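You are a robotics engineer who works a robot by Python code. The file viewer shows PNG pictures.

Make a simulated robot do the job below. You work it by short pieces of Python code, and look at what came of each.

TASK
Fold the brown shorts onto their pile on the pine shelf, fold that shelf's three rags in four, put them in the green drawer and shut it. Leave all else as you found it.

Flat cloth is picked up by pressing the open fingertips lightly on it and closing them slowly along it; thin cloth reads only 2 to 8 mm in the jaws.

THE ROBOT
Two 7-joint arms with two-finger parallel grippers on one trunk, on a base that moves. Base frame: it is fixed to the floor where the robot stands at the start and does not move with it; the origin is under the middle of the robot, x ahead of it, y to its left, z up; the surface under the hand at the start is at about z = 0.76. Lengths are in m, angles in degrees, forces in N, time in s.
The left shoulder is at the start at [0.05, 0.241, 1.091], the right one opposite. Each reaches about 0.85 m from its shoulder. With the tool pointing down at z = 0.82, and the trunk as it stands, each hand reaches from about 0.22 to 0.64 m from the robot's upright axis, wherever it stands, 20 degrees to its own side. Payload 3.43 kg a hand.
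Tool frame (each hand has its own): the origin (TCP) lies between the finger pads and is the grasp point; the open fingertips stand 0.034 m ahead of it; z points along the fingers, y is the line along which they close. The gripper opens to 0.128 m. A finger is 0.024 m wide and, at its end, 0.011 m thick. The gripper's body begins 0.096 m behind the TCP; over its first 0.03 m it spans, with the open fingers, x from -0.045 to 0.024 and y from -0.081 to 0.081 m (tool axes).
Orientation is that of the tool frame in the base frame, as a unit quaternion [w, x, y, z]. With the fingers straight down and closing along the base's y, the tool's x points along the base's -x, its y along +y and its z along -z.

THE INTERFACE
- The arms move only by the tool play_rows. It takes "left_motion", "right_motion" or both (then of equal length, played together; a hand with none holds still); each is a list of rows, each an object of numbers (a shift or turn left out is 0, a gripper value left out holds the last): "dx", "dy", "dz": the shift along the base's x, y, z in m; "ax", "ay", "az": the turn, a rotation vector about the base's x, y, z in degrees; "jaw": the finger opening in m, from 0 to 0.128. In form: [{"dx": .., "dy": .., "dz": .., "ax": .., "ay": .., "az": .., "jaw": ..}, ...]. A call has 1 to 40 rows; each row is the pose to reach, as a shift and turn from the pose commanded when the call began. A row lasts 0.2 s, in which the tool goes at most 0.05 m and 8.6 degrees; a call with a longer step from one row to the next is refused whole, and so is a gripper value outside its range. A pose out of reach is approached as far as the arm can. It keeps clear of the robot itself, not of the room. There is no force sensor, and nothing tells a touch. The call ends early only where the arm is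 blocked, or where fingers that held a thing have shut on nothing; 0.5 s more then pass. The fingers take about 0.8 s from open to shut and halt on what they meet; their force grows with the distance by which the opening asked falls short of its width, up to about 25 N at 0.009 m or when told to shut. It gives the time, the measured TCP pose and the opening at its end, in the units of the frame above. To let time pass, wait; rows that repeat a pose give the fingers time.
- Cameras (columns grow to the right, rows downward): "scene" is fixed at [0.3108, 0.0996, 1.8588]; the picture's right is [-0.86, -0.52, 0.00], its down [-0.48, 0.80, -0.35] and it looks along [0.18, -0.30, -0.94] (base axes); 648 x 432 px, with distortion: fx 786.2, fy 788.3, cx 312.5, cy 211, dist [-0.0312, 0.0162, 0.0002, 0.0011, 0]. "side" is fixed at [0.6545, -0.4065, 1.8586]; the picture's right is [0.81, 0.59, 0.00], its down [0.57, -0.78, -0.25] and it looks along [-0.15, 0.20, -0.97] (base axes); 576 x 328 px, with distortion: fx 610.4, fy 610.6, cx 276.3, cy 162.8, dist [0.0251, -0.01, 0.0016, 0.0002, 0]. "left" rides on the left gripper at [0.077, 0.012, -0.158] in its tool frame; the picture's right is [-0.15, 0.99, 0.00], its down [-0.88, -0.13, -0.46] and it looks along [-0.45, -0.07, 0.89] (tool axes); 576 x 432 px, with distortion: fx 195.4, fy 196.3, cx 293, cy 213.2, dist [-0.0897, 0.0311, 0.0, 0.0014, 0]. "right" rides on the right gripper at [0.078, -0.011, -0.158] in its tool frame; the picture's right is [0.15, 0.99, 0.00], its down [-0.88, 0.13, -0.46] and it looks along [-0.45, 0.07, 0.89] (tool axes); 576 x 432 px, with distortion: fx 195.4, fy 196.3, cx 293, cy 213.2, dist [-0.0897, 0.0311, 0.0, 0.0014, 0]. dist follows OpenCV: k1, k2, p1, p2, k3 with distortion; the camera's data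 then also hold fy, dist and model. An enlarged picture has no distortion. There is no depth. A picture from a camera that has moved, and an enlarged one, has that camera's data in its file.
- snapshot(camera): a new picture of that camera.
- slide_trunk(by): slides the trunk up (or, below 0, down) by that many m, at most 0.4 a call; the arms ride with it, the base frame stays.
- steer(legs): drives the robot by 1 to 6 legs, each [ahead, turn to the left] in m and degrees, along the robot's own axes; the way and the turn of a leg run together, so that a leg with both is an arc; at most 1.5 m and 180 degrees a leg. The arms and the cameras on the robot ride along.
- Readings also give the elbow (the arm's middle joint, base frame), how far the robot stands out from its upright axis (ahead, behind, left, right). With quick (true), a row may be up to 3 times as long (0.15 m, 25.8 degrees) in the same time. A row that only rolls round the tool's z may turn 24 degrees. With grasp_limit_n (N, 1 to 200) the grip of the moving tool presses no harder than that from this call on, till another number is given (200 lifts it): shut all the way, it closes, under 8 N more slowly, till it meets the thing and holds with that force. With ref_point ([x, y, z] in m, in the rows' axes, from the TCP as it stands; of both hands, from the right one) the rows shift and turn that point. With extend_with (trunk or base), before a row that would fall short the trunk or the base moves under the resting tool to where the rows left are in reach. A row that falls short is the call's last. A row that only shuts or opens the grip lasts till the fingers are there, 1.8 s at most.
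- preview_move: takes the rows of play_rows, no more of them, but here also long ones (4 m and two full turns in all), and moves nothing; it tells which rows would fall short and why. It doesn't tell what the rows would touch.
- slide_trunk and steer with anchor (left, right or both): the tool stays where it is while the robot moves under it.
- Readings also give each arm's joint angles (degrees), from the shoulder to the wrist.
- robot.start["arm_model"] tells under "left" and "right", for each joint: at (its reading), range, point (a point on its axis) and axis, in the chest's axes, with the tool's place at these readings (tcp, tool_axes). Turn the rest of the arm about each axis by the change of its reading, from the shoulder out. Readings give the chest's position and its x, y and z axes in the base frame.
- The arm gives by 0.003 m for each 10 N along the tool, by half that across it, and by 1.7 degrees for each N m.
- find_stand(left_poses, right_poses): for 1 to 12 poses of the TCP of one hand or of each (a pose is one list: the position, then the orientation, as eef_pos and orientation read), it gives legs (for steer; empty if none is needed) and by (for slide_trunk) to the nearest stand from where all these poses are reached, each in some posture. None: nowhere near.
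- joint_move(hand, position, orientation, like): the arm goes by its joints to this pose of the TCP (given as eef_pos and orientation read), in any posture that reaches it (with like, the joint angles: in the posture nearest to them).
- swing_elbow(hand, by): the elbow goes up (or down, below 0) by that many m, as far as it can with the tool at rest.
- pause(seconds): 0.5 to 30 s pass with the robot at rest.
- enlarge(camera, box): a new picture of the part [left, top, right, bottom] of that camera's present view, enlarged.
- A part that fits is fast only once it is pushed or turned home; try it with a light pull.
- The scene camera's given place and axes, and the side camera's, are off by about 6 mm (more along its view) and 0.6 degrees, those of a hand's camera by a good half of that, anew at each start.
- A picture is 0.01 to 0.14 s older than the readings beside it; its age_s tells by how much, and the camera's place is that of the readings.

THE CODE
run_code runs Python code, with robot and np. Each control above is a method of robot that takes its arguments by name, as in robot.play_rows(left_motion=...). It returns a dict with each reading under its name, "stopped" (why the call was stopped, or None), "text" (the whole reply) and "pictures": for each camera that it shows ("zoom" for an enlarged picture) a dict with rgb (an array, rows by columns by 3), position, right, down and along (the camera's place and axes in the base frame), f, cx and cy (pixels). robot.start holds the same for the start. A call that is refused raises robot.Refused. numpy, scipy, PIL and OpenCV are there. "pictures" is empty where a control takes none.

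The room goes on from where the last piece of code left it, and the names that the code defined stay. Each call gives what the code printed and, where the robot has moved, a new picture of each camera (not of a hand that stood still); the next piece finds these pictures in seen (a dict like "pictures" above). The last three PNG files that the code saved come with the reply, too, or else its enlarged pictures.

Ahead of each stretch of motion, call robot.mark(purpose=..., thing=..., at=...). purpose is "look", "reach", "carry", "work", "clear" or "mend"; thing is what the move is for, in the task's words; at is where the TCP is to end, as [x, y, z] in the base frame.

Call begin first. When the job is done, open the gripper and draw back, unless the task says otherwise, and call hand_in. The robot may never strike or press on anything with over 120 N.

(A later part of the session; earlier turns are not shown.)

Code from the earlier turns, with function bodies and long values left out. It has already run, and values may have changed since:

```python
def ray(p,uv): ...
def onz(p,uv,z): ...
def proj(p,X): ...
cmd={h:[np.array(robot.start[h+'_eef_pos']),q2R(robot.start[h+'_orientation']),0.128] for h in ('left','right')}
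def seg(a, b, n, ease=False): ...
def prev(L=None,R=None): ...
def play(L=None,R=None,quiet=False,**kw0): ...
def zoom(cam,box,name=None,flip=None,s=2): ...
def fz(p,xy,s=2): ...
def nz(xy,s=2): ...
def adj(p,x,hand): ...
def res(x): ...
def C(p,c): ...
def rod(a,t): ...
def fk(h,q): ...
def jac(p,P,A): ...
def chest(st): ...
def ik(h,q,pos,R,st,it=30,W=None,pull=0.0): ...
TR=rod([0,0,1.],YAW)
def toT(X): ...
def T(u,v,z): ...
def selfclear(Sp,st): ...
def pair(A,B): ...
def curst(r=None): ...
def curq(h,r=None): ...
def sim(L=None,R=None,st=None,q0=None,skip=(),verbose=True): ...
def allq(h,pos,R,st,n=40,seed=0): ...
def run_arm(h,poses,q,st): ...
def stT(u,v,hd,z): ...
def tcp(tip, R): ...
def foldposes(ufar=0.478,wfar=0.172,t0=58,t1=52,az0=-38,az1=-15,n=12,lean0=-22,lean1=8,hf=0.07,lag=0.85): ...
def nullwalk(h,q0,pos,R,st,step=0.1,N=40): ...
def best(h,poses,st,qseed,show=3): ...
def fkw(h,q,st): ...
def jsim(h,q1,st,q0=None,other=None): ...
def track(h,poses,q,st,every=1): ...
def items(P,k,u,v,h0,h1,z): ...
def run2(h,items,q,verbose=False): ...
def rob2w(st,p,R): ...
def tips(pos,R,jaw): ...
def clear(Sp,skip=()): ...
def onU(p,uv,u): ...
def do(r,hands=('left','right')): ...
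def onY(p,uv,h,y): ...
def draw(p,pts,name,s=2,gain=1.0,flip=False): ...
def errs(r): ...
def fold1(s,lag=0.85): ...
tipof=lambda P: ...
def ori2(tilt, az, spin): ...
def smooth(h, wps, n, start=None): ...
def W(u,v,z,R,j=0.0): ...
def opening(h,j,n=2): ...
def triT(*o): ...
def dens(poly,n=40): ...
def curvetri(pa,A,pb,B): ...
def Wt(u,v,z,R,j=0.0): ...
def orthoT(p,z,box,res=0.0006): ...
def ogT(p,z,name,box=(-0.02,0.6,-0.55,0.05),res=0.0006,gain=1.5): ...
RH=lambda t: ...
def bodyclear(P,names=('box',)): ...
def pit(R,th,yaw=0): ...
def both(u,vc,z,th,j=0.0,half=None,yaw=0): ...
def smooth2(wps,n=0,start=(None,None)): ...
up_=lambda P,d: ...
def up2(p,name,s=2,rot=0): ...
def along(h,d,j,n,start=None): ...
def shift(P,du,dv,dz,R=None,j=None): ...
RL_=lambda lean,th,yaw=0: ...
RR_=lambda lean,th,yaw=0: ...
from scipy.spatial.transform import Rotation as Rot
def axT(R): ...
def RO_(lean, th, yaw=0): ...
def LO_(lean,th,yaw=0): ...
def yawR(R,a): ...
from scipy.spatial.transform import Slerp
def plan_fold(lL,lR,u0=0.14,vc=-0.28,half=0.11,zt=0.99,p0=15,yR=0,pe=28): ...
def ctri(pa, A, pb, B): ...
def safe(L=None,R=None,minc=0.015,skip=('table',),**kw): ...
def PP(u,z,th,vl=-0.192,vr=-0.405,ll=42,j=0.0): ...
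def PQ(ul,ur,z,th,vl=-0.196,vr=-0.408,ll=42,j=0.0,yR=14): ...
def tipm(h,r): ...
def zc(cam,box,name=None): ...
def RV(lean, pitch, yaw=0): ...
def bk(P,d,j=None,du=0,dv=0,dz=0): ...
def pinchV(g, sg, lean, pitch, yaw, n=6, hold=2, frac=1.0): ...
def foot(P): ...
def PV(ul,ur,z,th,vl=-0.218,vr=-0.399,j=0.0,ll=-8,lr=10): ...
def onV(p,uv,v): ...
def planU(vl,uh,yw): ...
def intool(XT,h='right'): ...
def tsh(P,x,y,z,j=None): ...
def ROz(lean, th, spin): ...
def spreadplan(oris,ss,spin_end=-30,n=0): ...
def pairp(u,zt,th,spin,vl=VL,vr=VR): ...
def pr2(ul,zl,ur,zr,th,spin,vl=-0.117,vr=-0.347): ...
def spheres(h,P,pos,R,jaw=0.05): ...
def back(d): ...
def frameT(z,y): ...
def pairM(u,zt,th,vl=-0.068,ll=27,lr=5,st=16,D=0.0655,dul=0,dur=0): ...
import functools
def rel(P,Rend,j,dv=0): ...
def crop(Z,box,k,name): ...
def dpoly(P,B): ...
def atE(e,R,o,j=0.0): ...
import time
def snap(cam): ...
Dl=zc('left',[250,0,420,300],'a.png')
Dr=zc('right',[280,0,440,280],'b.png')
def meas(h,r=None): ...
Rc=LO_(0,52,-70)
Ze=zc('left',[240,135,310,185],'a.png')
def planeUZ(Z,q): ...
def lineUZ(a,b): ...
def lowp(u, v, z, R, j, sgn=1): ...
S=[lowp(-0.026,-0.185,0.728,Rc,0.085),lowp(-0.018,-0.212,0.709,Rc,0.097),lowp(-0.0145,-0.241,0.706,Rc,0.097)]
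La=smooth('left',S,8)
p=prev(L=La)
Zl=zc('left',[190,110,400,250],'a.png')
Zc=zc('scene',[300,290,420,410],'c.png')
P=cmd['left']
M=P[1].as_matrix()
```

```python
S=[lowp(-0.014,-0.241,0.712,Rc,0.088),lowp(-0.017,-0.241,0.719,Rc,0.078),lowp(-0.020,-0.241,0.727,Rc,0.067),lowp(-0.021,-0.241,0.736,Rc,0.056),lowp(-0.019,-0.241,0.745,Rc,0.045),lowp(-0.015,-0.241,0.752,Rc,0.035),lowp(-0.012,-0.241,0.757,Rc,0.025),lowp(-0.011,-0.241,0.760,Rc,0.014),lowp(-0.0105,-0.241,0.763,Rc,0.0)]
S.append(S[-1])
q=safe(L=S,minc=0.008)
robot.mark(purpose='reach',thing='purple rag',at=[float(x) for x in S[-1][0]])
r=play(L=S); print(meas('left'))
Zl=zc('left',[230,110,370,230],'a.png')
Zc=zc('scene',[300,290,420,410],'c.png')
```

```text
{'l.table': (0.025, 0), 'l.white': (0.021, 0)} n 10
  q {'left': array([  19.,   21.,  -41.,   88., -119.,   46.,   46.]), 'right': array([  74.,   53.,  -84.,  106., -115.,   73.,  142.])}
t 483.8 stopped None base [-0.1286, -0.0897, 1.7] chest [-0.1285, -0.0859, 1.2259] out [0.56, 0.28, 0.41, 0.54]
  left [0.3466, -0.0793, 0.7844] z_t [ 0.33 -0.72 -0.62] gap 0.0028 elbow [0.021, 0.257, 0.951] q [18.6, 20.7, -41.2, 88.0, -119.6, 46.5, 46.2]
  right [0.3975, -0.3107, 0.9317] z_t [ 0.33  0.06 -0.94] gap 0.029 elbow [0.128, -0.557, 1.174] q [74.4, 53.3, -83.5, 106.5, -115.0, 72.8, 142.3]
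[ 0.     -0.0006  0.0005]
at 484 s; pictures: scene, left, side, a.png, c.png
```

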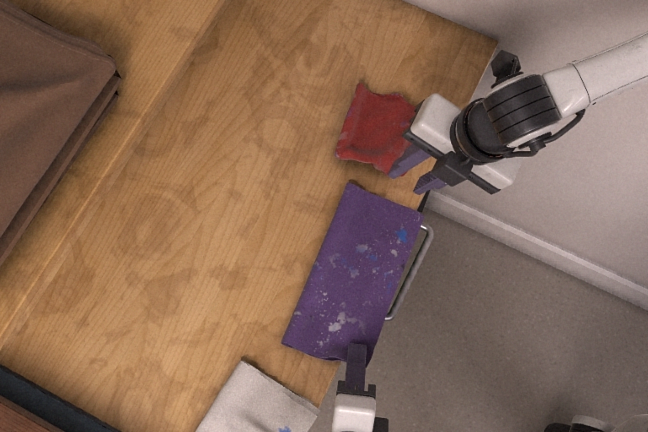

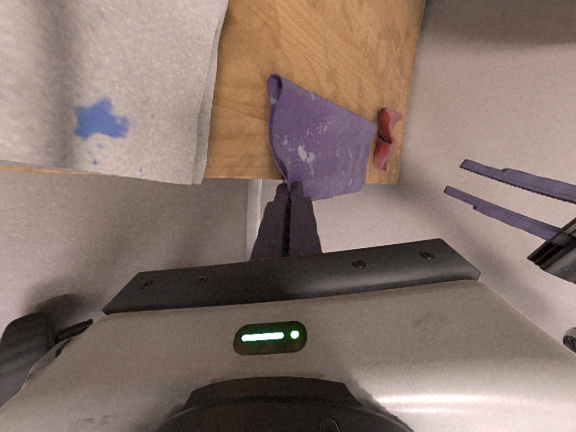

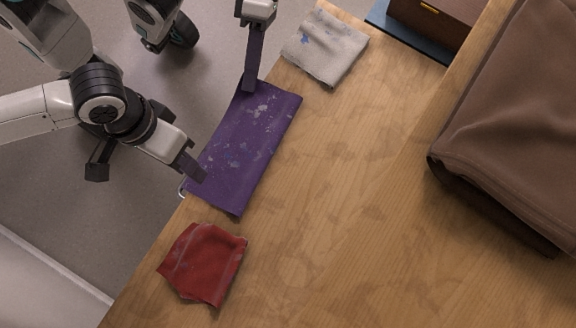

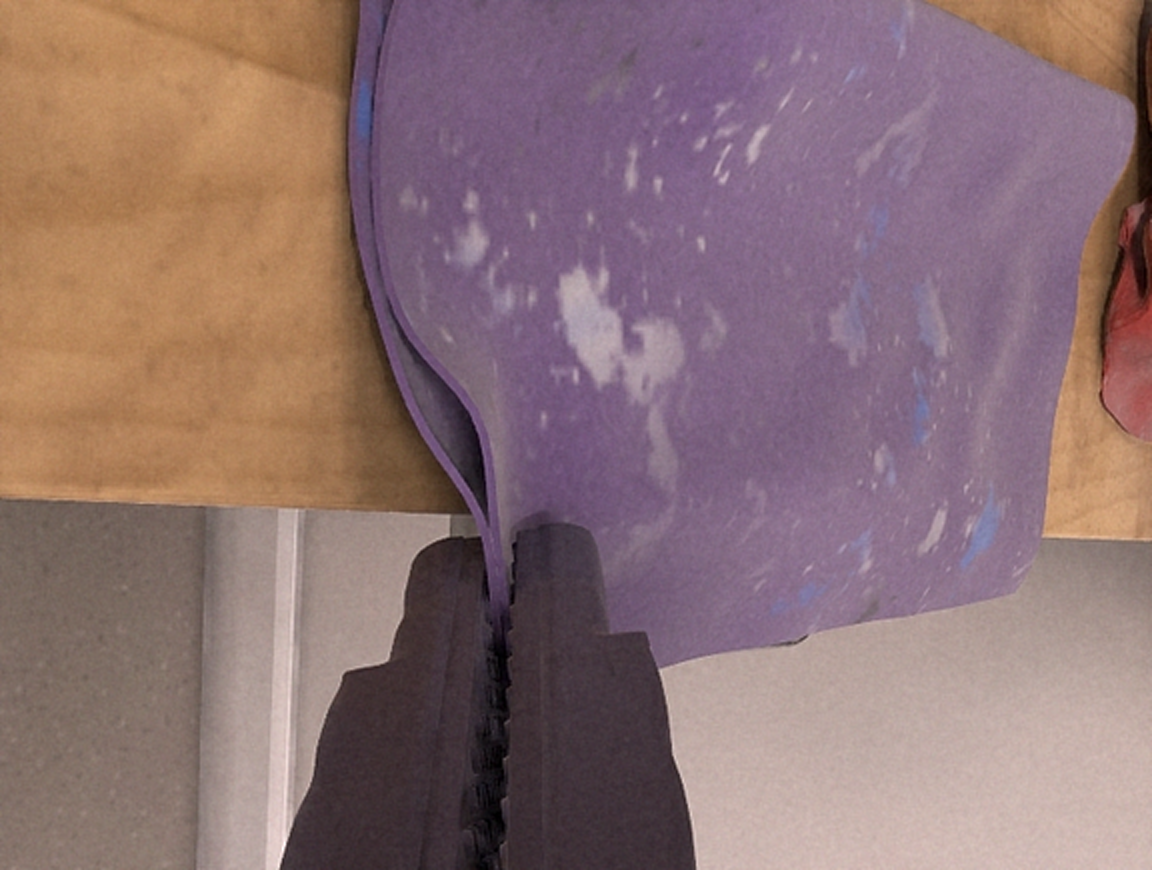

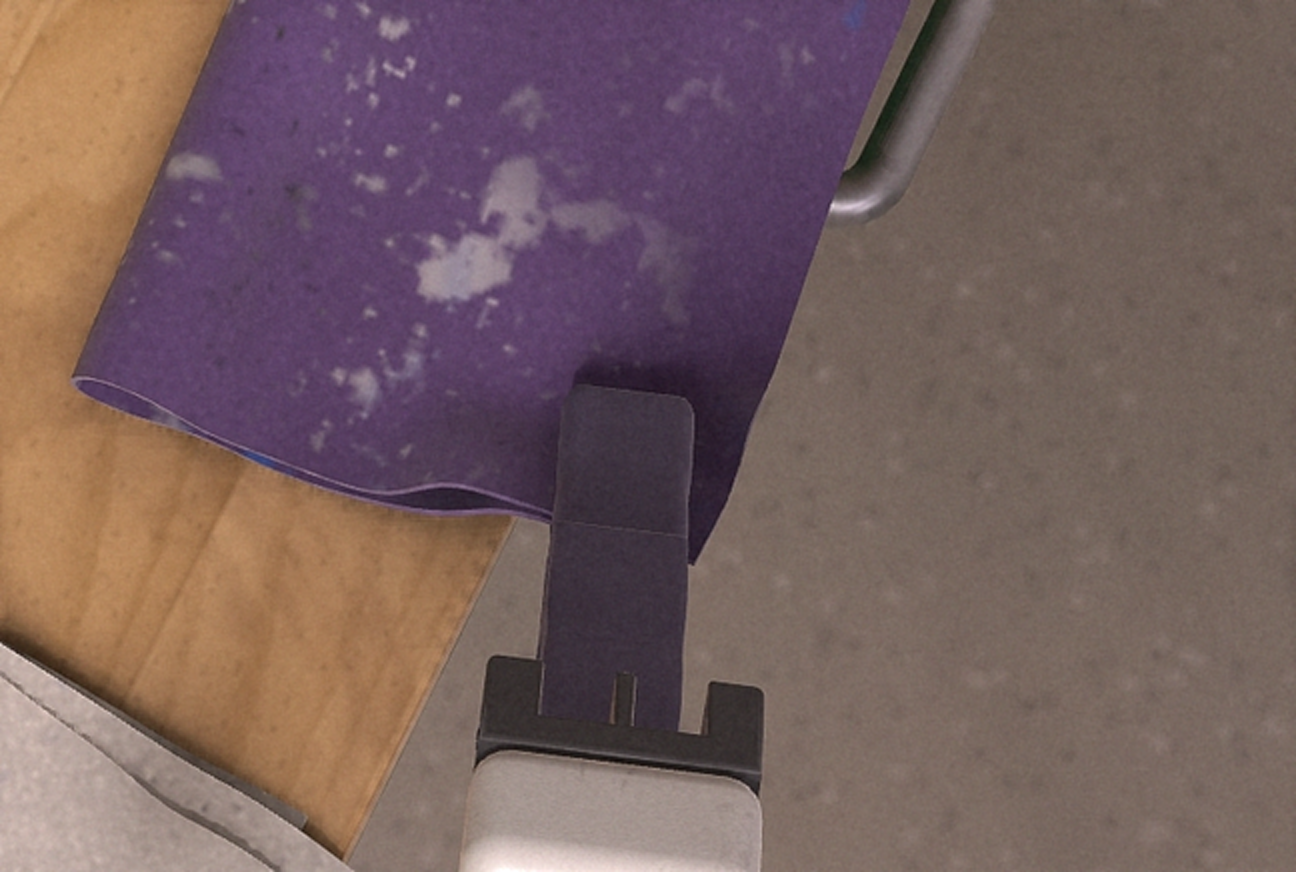

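```python
oL=np.array([0.012,0,-0.026]); oR=np.array([-0.012,0,-0.022])
def pairN(u,zt,th,vl=-0.215,ll=18,lr=18,st=0,D=0.075,dul=0,dur=0,dzr=0):
    return (atE((u+dul,vl,zt),RL_(ll,th-st/2,0),oL),atE((u+dur,vl-D,zt+dzr),RO_(lr,th+st/2,0),oR))
import io,contextlib
def pairclr(PL,PR):
    q0={'left':np.radians([65,15,-55,85,-110,85,-30]),'right':np.radians([100,25,-110,85,-80,60,140])}
    with contextlib.redirect_stdout(io.StringIO()):
        q,d=sim(L=[PL]*3,R=[PR]*3,q0=q0)
    return d['pair'][0],np.degrees(q['right']).round(0),d['r.wallR'][0]
for ll,lr,st_,D in ((18,10,0,0.075),(18,18,0,0.075),(25,10,0,0.075),(25,18,0,0.075),(25,5,0,0.075),(30,5,0,0.075),(18,10,15,0.075),(25,10,0,0.066)):
    print(ll,lr,st_,D,pairclr(*pairN(0.07,1.05,10,ll=ll,lr=lr,st=st_,D=D)))
```

```text
18 10 0 0.075 (0.001, array([ 108.,   25., -106.,   80.,  -73.,   71.,  138.]), 0.17)
18 18 0 0.075 (0.025, array([ 105.,   30., -104.,   81.,  -70.,   67.,  133.]), 0.146)
25 10 0 0.075 (0.023, array([ 108.,   25., -106.,   80.,  -73.,   71.,  138.]), 0.17)
25 18 0 0.075 (0.048, array([ 105.,   30., -104.,   81.,  -70.,   67.,  133.]), 0.146)
25 5 0 0.075 (0.008, array([ 109.,   22., -108.,   78.,  -75.,   74.,  140.]), 0.187)
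30 5 0 0.075 (0.024, array([ 109.,   22., -108.,   78.,  -75.,   74.,  140.]), 0.187)
18 10 15 0.075 (0.018, array([ 110.,   29., -108.,   89.,  -81.,   64.,  145.]), 0.153)
25 10 0 0.066 (0.014, array([ 108.,   24., -106.,   79.,  -73.,   71.,  139.]), 0.176)
at 484 s; pictures: none, as the robot has not moved
```

```python
pairN=functools.partial(pairN,ll=25,lr=14)
Rh=RL_(28,8,0); sl=Slerp([0,1],Rot.concatenate([Rc,Rh]))
Lb=smooth('left',[W(0.0,-0.250,0.81,sl(0.08)),W(0.025,-0.285,0.89,sl(0.28)),W(0.05,-0.29,0.97,sl(0.58)),W(0.06,-0.25,1.045,Rh)],22)
Rb=smooth('right',[W(0.03,-0.47,0.98,RO_(6,16),0.045),W(0.055,-0.44,1.085,RO_(14,10),0.06)],len(Lb))
q=safe(L=Lb,R=Rb); p=prev(L=Lb,R=Rb); assert 'every row is in reach' in p['text']
robot.mark(purpose='work',thing='purple rag',at=[float(x) for x in Lb[-1][0]])
r=play(L=Lb,R=Rb)
time.sleep(1.5)
Zl=zc('left',[190,30,400,240],'a.png')
Zs=zc('side',[170,0,370,200],'b.png')
Zc=zc('scene',[260,150,430,350],'c.png')
```

```text
{'l.white': (0.047, 0), 'r.wallR': (0.041, 5)} n 22
  q {'left': array([  74.,   14.,  -55.,   79., -105.,   89.,  -32.]), 'right': array([ 92.,  46., -72.,  83., -85.,  94., 125.])}
every row is in reach
t 488.8 stopped None base [-0.1286, -0.0897, 1.7] chest [-0.1285, -0.0859, 1.2261] out [0.61, 0.28, 0.38, 0.52]
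  left [0.4232, -0.0915, 1.0742] z_t [ 0.16 -0.46 -0.88] gap 0.0028 elbow [0.21, 0.226, 1.157] q [74.7, 14.6, -55.6, 79.8, -104.1, 88.0, -31.8]
  right [0.4323, -0.3049, 1.1178] z_t [ 0.15  0.25 -0.96] gap 0.0605 elbow [0.165, -0.525, 1.242] q [92.5, 45.0, -72.1, 82.3, -85.2, 94.0, 124.7]
at 492 s; pictures: scene, right, left, side, a.png, b.png, c.png
```

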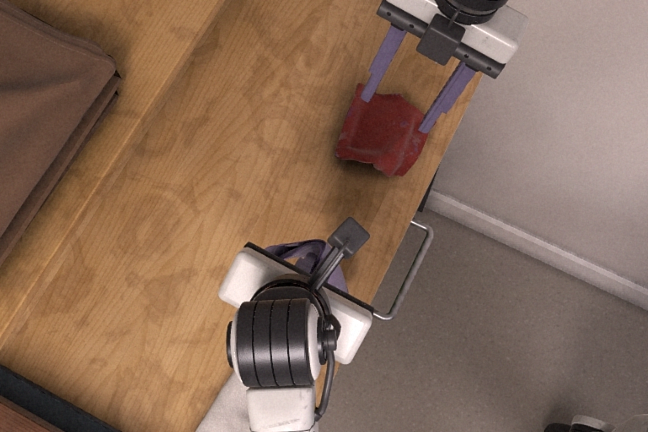

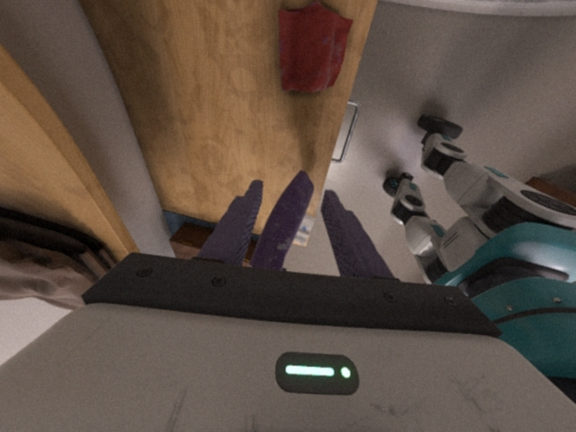

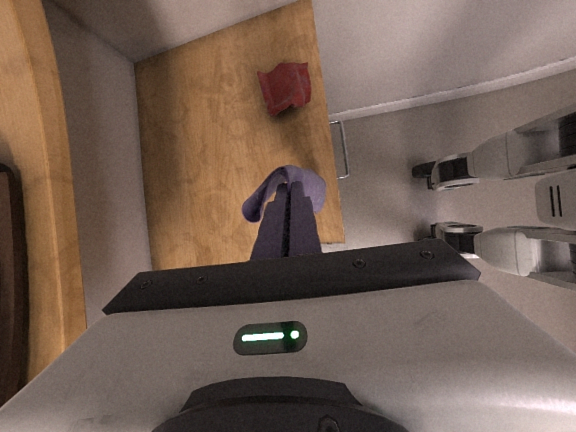

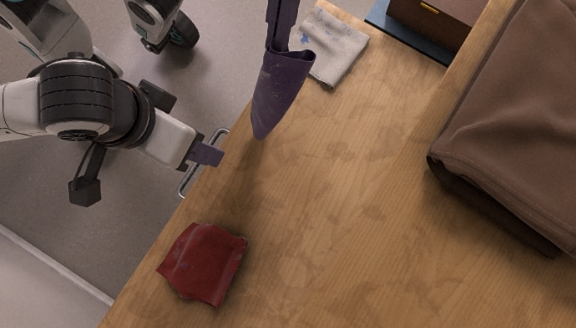

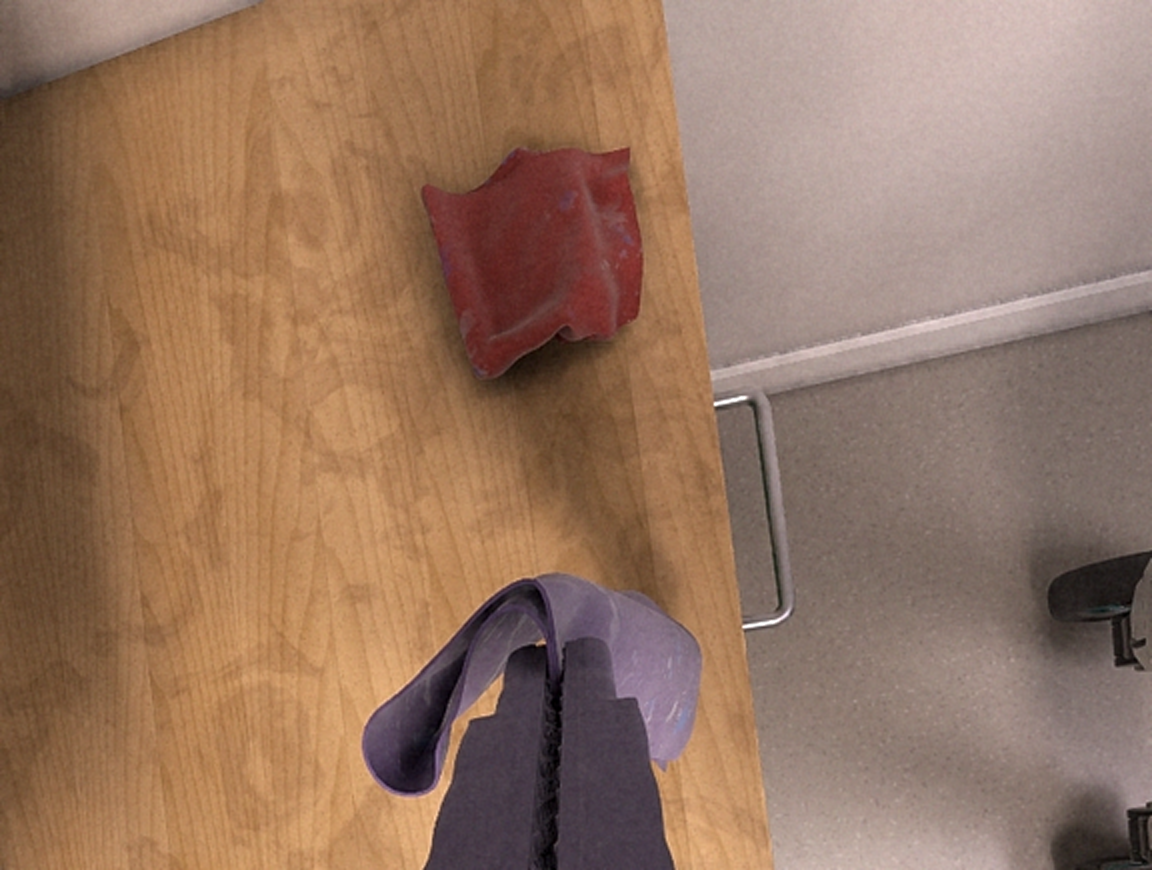

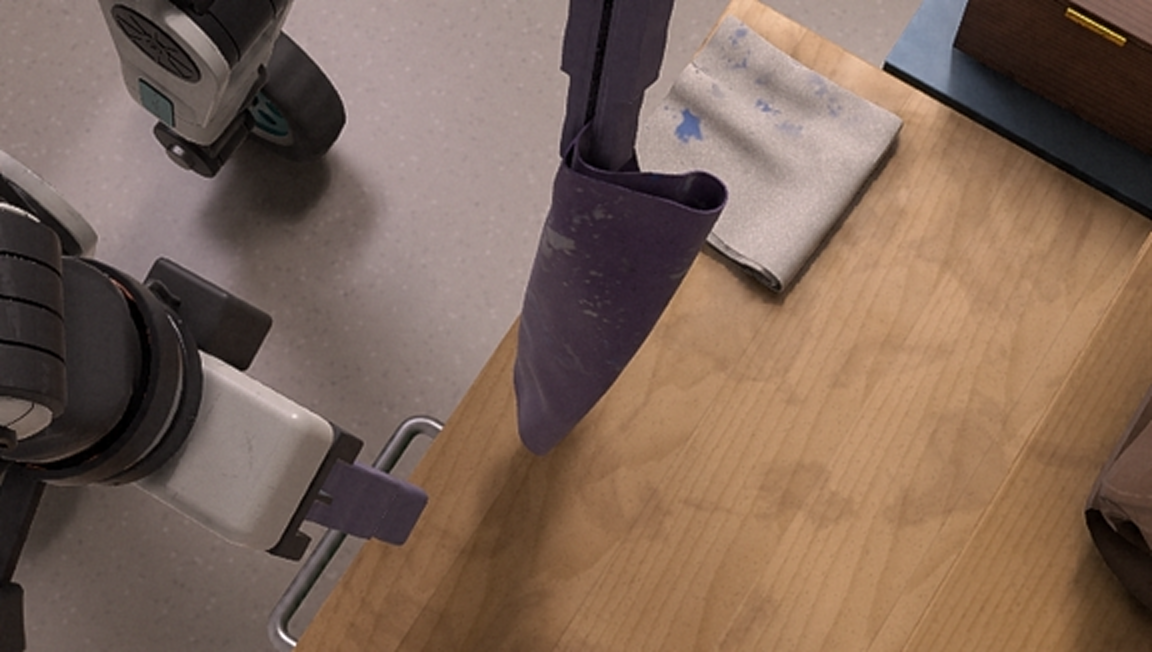

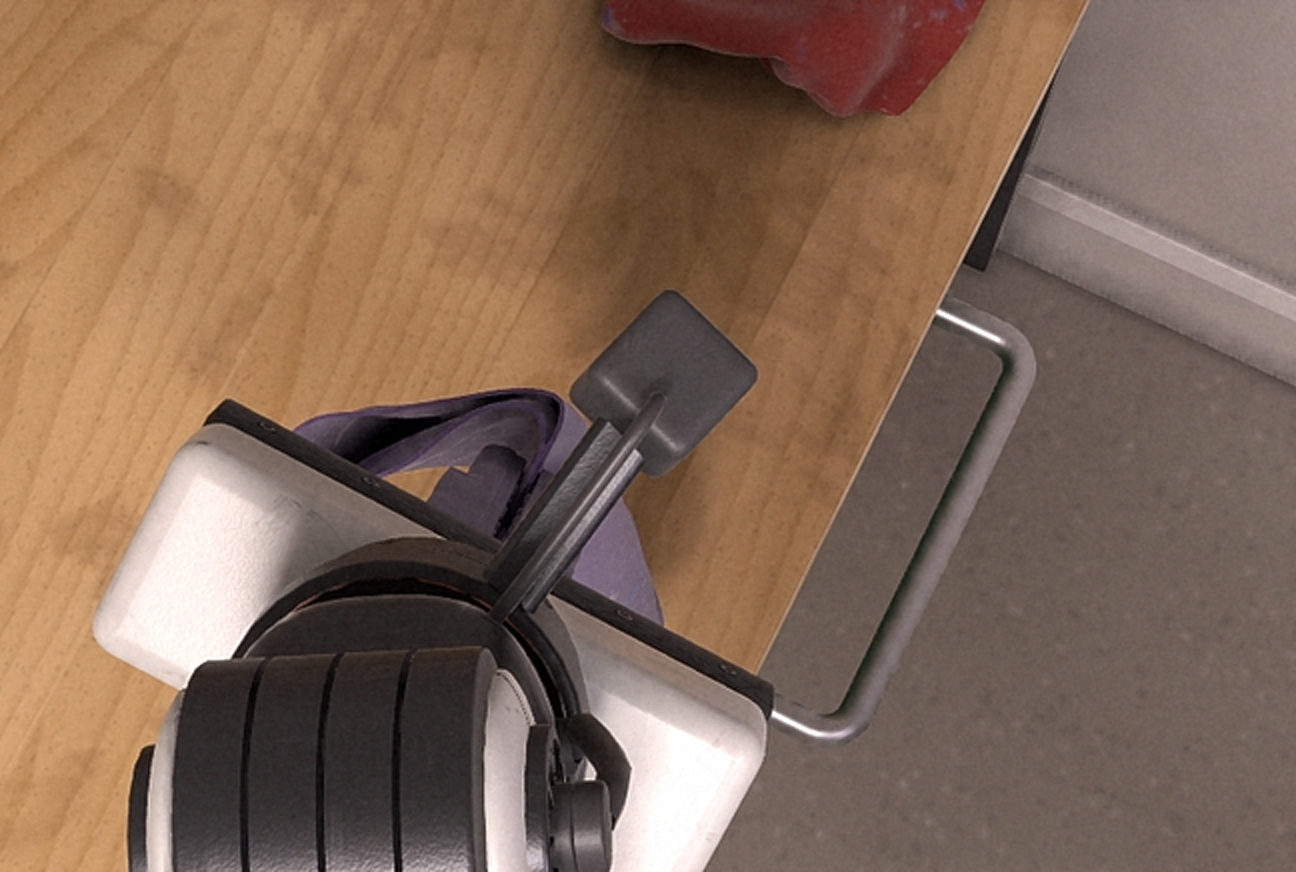

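```python
print('fold corner',triT((Zl,nz((385,790))),(Zs,nz((724,185)))),'apex',triT((Zl,nz((530,580))),(Zs,nz((565,165)))))
print(toT(tipof(cmd['left'])+cmd['left'][1].apply(oL)))
for ll,yaw,v,u in ((-6,0,-0.22,0.05),(-6,-15,-0.22,0.05),(-10,0,-0.20,0.05),(-10,-15,-0.20,0.05),(-10,-15,-0.20,0.09)):
    A=atE((u,v,1.065),RL_(ll,12,yaw),oL)
    La=smooth('left',[A],7); print(ll,yaw,v); q=sim(L=La); p=prev(L=La)
```

```text
fold corner (array([ 0.1143, -0.2313,  1.0504]), array([0.0011, 0.0011])) apex (array([ 0.0581, -0.2732,  1.0827]), array([0.0003, 0.0003]))
[ 0.056  -0.2484  1.0733]
-6 0 -0.22
{'l.lim': (7.457, 6)} n 7
  q {'left': array([  88.,    2.,  -71.,   70., -113.,  108.,  -25.]), 'right': array([ 92.,  45., -72.,  82., -85.,  94., 125.])}
every row is in reach
-6 -15 -0.22
{} n 7
  q {'left': array([  87.,    4.,  -71.,   73., -112.,  105.,  -39.]), 'right': array([ 92.,  45., -72.,  82., -85.,  94., 125.])}
every row is in reach
-10 0 -0.2
{'l.lim': (4.756, 6)} n 7
  q {'left': array([  88.,    3.,  -73.,   70., -113.,  110.,  -25.]), 'right': array([ 92.,  45., -72.,  82., -85.,  94., 125.])}
every row is in reach
-10 -15 -0.2
{'l.lim': (7.975, 6)} n 7
  q {'left': array([  88.,    6.,  -72.,   75., -113.,  107.,  -38.]), 'right': array([ 92.,  45., -72.,  82., -85.,  94., 125.])}
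every row is in reach
-10 -15 -0.2
{} n 7
  q {'left': array([  89.,    2.,  -73.,   62., -115.,  103.,  -46.]), 'right': array([ 92.,  45., -72.,  82., -85.,  94., 125.])}
every row is in reach
at 492 s; pictures: scene, side
```

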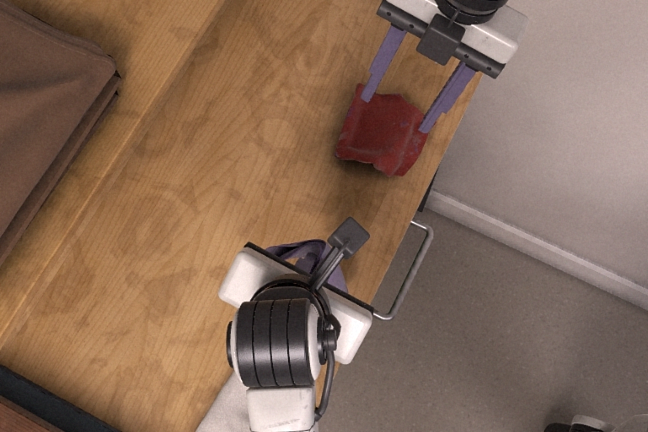

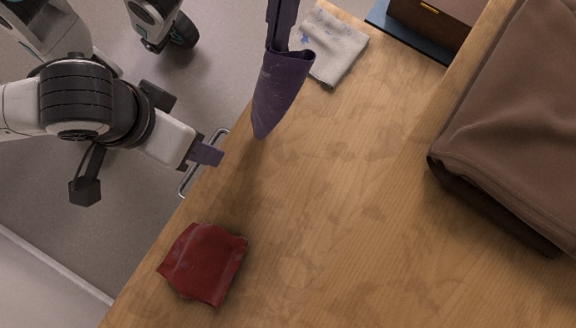

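```python
A=atE((0.06,-0.195,1.07),RL_(-9,9,0),oL)
for lr,st_ in ((42,0),(46,0),(42,12)):
    Rg=RO_(lr,9+st_,0)
    eR_=np.array([0.06,-0.195-0.075*np.cos(np.radians(20)),1.07-0.075*np.sin(np.radians(20))])
    G=atE(eR_,Rg,oR,0.05); B=bk(G,0.05) if False else (G[0]-Rg.apply([0,0,0.055]),Rg,0.06)
    La,Ra=smooth2([(A,B)],8); Rb=seg(B,G,3)
    print(lr,st_); q=sim(L=La+[A]*3,R=Ra+Rb); p=prev(L=La+[A]*3,R=Ra+Rb)
```

```text
42 0
{'l.lim': (4.943, 7), 'pair': (0.015, 10)} n 11
  q {'left': array([  89.,    2.,  -72.,   65., -112.,  110.,  -29.]), 'right': array([ 75.,  36., -67.,  82., -76.,  69., 123.])}
every row is in reach
46 0
{'l.lim': (4.943, 7), 'pair': (0.027, 10)} n 11
  q {'left': array([  89.,    2.,  -72.,   65., -112.,  110.,  -29.]), 'right': array([ 72.,  37., -66.,  81., -73.,  68., 119.])}
every row is in reach
42 12
{'l.lim': (4.943, 7), 'pair': (0.025, 10)} n 11
  q {'left': array([  89.,    2.,  -72.,   65., -112.,  110.,  -29.]), 'right': array([ 72.,  41., -68.,  92., -83.,  59., 122.])}
every row is in reach
at 492 s; pictures: scene, side
```

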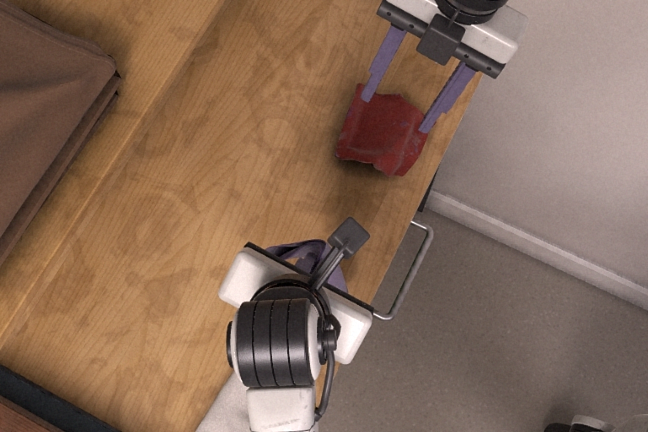

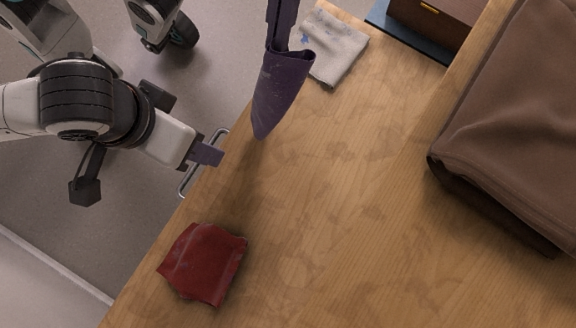

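```python
Rg=RO_(45,12,0); G=atE(eR_,Rg,oR,0.05); B=(G[0]-Rg.apply([0,0,0.065]),Rg,0.06)
La,Ra=smooth2([(A,B)],9)
q=safe(L=La,R=Ra)
robot.mark(purpose='reach',thing='purple rag',at=[float(x) for x in B[0]])
r=play(L=La,R=Ra)
time.sleep(2.0)
Zl=zc('left',[190,50,400,240],'a.png')
Zs=zc('side',[190,0,390,200],'b.png')
Zr=zc('right',[200,100,390,290],'c.png')
```

```text
{'l.lim': (4.939, 8)} n 9
  q {'left': array([  89.,    2.,  -72.,   65., -112.,  110.,  -29.]), 'right': array([ 76.,  44., -63.,  85., -70.,  71., 119.])}
t 494.1 stopped None base [-0.1286, -0.0897, 1.7] chest [-0.1284, -0.0858, 1.2255] out [0.61, 0.28, 0.31, 0.51]
  left [0.4218, -0.0409, 1.0795] z_t [ 0.15  0.17 -0.97] gap 0.0028 elbow [0.224, 0.167, 1.258] q [95.5, 4.2, -82.1, 65.7, -100.9, 103.7, -27.0]
  right [0.4253, -0.1848, 1.0893] z_t [ 0.09  0.71 -0.7 ] gap 0.0605 elbow [0.165, -0.52, 1.176] q [75.8, 43.4, -63.1, 85.0, -70.8, 71.9, 119.0]
at 495 s; pictures: scene, right, left, side, a.png, b.png, c.png
```

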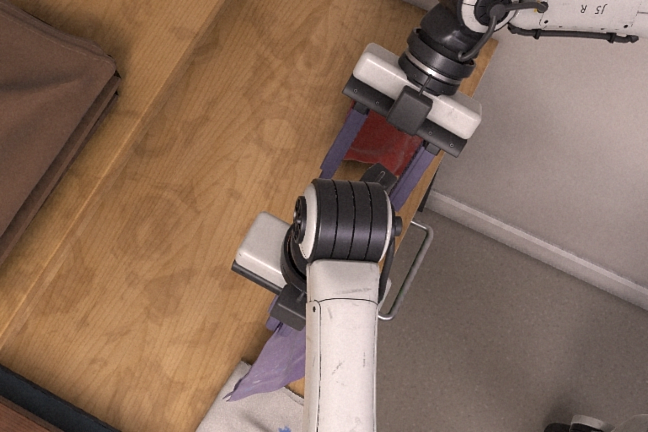

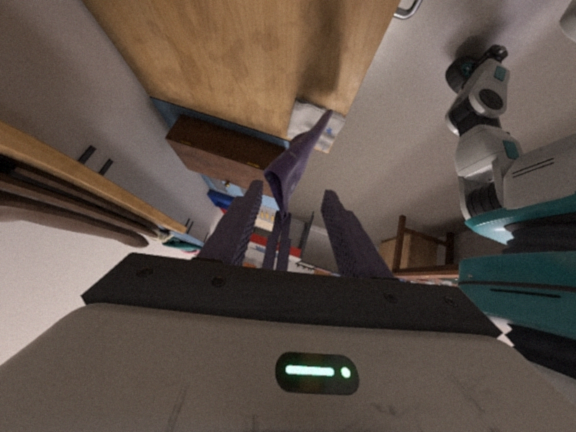

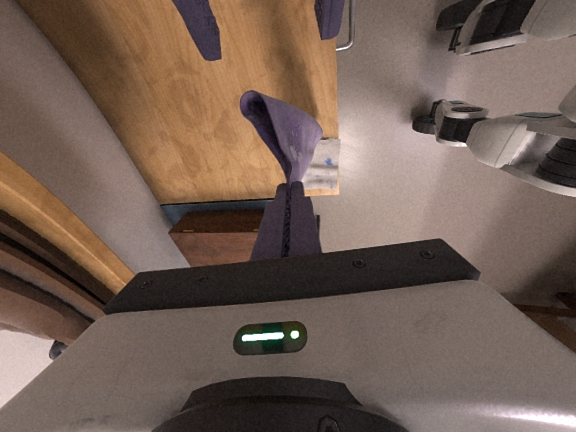

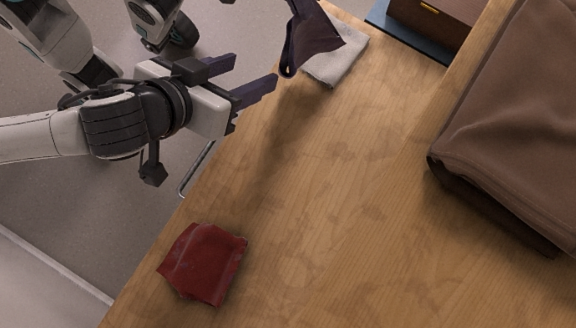

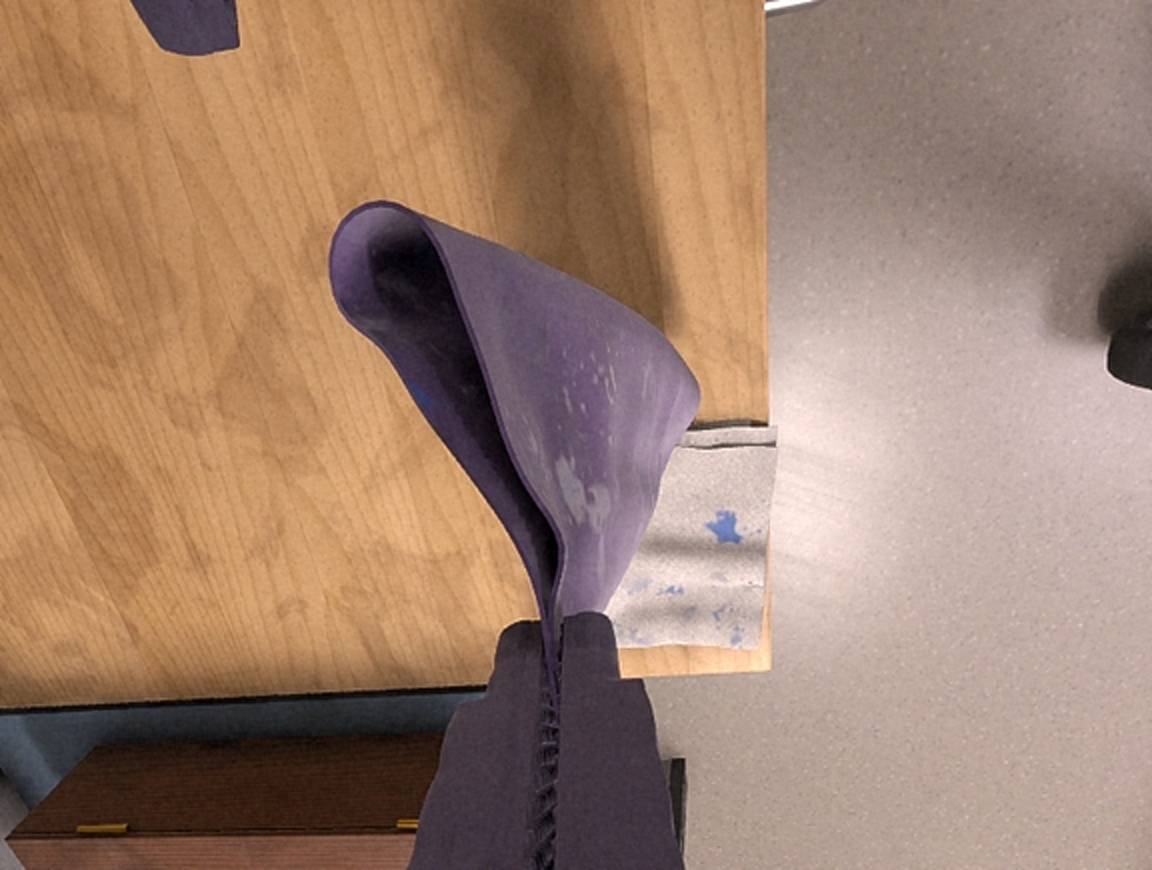

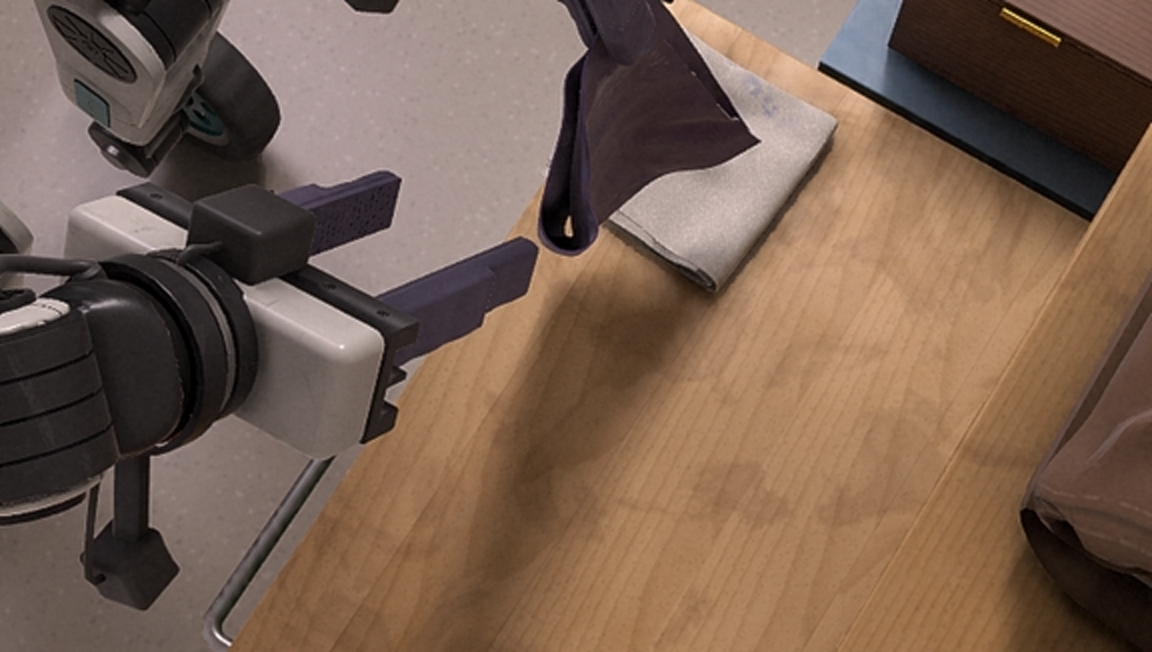

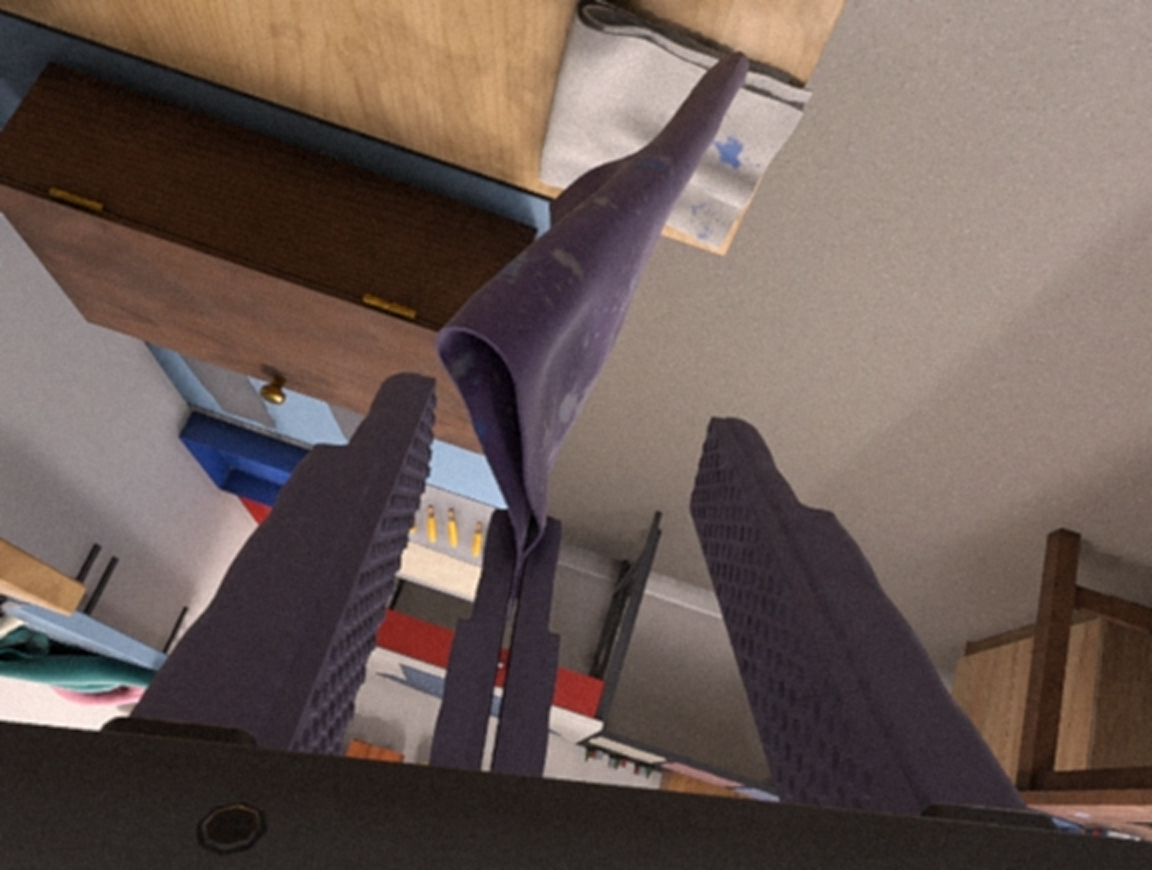

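```python
ap=triT((Zl,nz((358,208))),(Zs,nz((565,255))),(Zr,nz((458,329)))); print('apex',ap)
print('far side',triT((Zl,nz((335,300))),(Zs,nz((597,232))),(Zr,nz((443,362)))))
print('near side',triT((Zl,nz((425,225))),(Zs,nz((540,222))),(Zr,nz((503,365)))))
print('blue',triT((Zl,nz((420,395))),(Zr,nz((480,440)))))
eL=toT(tipof(cmd['left'])+cmd['left'][1].apply(oL)); print('eL',eL,np.linalg.norm(ap[0]-eL),(ap[0]-eL)/np.linalg.norm(ap[0]-eL))
print('bottom fold',triT((Zl,nz((700,400))),(Zr,nz((740,53)))))
Zc=zc('scene',[200,290,360,420],'a.png')
```

```text
apex (array([ 0.0937, -0.2784,  1.0317]), array([0.0016, 0.003 , 0.0021]))
far side (array([ 0.1   , -0.2631,  1.0355]), array([0.0026, 0.0029, 0.0019]))
near side (array([ 0.0785, -0.2737,  1.0364]), array([0.0021, 0.0046, 0.0031]))
blue (array([ 0.0834, -0.2475,  1.0473]), array([0.0007, 0.0007]))
eL [ 0.06  -0.195  1.07 ] 0.09776574042066065 [ 0.3447 -0.8531 -0.3918]
bottom fold (array([ 0.0391, -0.1696,  0.7748]), array([0.003, 0.003]))
at 495 s; pictures: a.png
```

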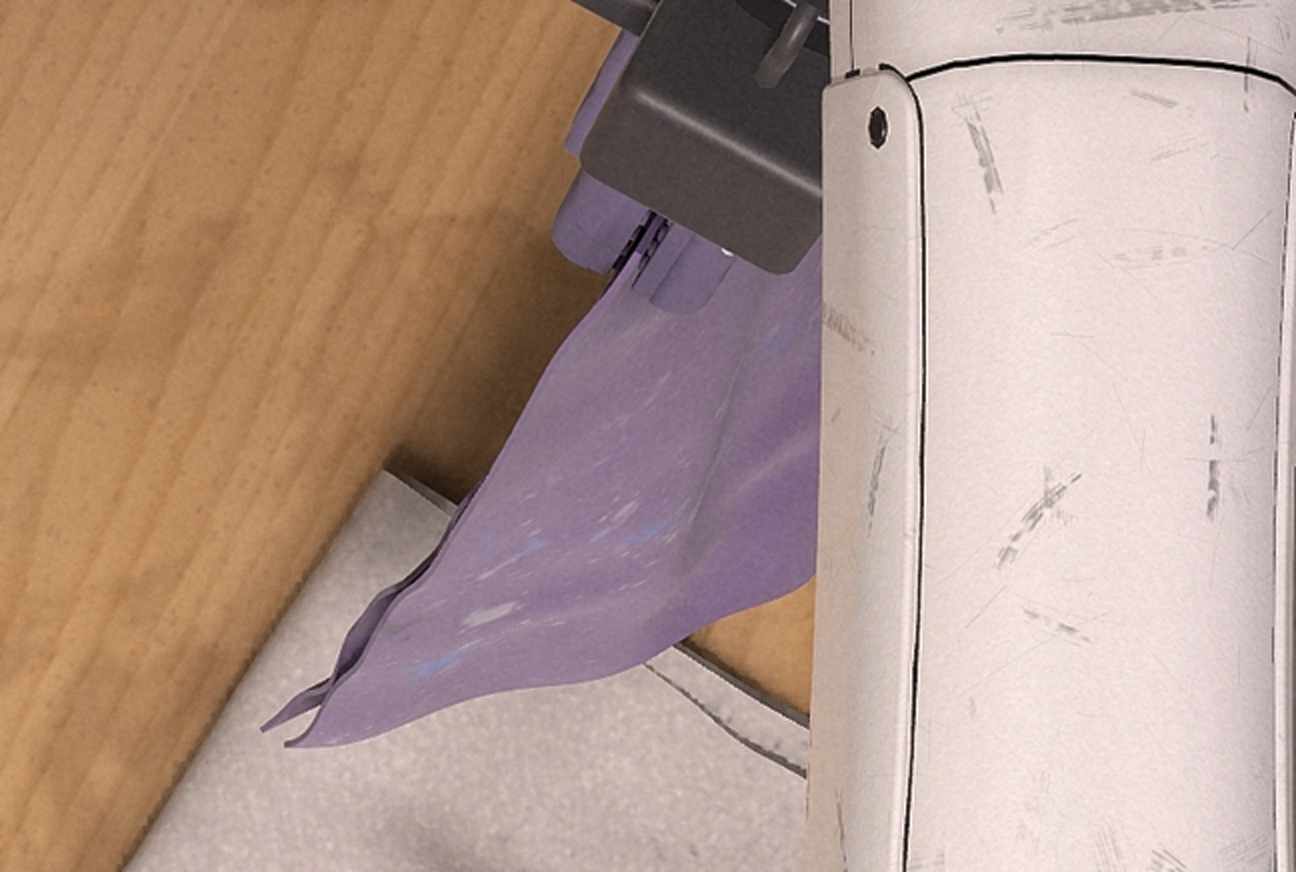

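```python
e=np.array([0.315,-0.862,-0.395]); e/=np.linalg.norm(e)
oR=np.array([-0.012,0,-0.018])
for lr,pt,yw in ((45,8,15),(48,8,15),(48,10,12),(50,10,12),(50,5,20)):
    Rg=RO_(lr,pt,yw); eR_=eL+e*0.069
    G=atE(eR_,Rg,oR,0.05); B=(G[0]-Rg.apply([0,0,0.04]),Rg,0.06)
    Ra=smooth('right',[B,G],6); print(lr,pt,yw,axT(Rg)[2]); q=sim(R=Ra)
    M=G[1].inv().apply(T(*ap[0])-tipof(G)); print('   apex in tool',M.round(4))
```

```text
45 8 15 [-0.09  0.71 -0.7 ]
{'pair': (0.037, 5)} n 6
  q {'left': array([  96.,    4.,  -82.,   66., -101.,  104.,  -27.]), 'right': array([ 78.,  23., -66.,  54., -67.,  84.,  97.])}
   apex in tool [ 0.0147 -0.0038 -0.0282]
48 8 15 [-0.1   0.74 -0.66]
{'pair': (0.046, 5)} n 6
  q {'left': array([  96.,    4.,  -82.,   66., -101.,  104.,  -27.]), 'right': array([ 77.,  22., -65.,  52., -65.,  85.,  95.])}
   apex in tool [ 0.0142 -0.0038 -0.0296]
48 10 12 [-0.04  0.75 -0.66]
{'pair': (0.042, 5)} n 6
  q {'left': array([  96.,    4.,  -82.,   66., -101.,  104.,  -27.]), 'right': array([ 75.,  26., -64.,  59., -67.,  80.,  98.])}
   apex in tool [ 0.0142 -0.0047 -0.0292]
50 10 12 [-0.05  0.77 -0.63]
{'pair': (0.048, 5)} n 6
  q {'left': array([  96.,    4.,  -82.,   66., -101.,  104.,  -27.]), 'right': array([ 74.,  26., -63.,  58., -65.,  80.,  97.])}
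   apex in tool [ 0.0138 -0.0047 -0.0301]
50 5 20 [-0.21  0.74 -0.64]
{} n 6
  q {'left': array([  96.,    4.,  -82.,   66., -101.,  104.,  -27.]), 'right': array([ 80.,  15., -65.,  35., -64.,  94.,  86.])}
   apex in tool [ 0.0137 -0.0021 -0.0311]
at 495 s; pictures: none, as the robot has not moved
```

```python
Rg=RO_(42,7,16); eR_=eL+e*0.067+np.array([0.001,0,0])
G=atE(eR_,Rg,oR,0.05); B=(G[0]-Rg.apply([0,0,0.042]),Rg,0.06)
Ra=smooth('right',[B,G],7)
print(G[1].inv().apply(T(*ap[0])-tipof(G)).round(4))
Ra+=[(G[0],Rg,j) for j in (0.036,0.022,0.0,0.0)]
q=safe(R=Ra); p=prev(R=Ra); assert 'every row is in reach' in p['text']
robot.mark(purpose='reach',thing='purple rag',at=[float(x) for x in G[0]])
r=play(R=Ra)
Zl=zc('left',[190,50,400,240],'a.png')
Zs=zc('side',[220,0,380,130],'b.png')
Zr=zc('right',[230,120,360,250],'c.png')
```

```text
[ 0.0168 -0.0026 -0.0275]
{'pair': (0.028, 6)} n 11
  q {'left': array([  96.,    4.,  -82.,   66., -101.,  104.,  -27.]), 'right': array([ 80.,  21., -67.,  52., -69.,  86.,  98.])}
every row is in reach
t 499.3 stopped None base [-0.1286, -0.0897, 1.7] chest [-0.1285, -0.0859, 1.2255] out [0.67, 0.28, 0.31, 0.41]
  left [0.4217, -0.0412, 1.0794] z_t [ 0.15  0.17 -0.97] gap 0.0028 elbow [0.224, 0.167, 1.258] q [95.5, 4.2, -82.1, 65.7, -100.9, 103.7, -27.0]
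  right [0.457, -0.1265, 1.0467] z_t [-0.14  0.66 -0.74] gap 0.0028 elbow [0.223, -0.412, 1.181] q [79.9, 20.9, -67.2, 52.4, -69.3, 85.5, 98.4]
at 500 s; pictures: scene, right, side, a.png, b.png, c.png
```

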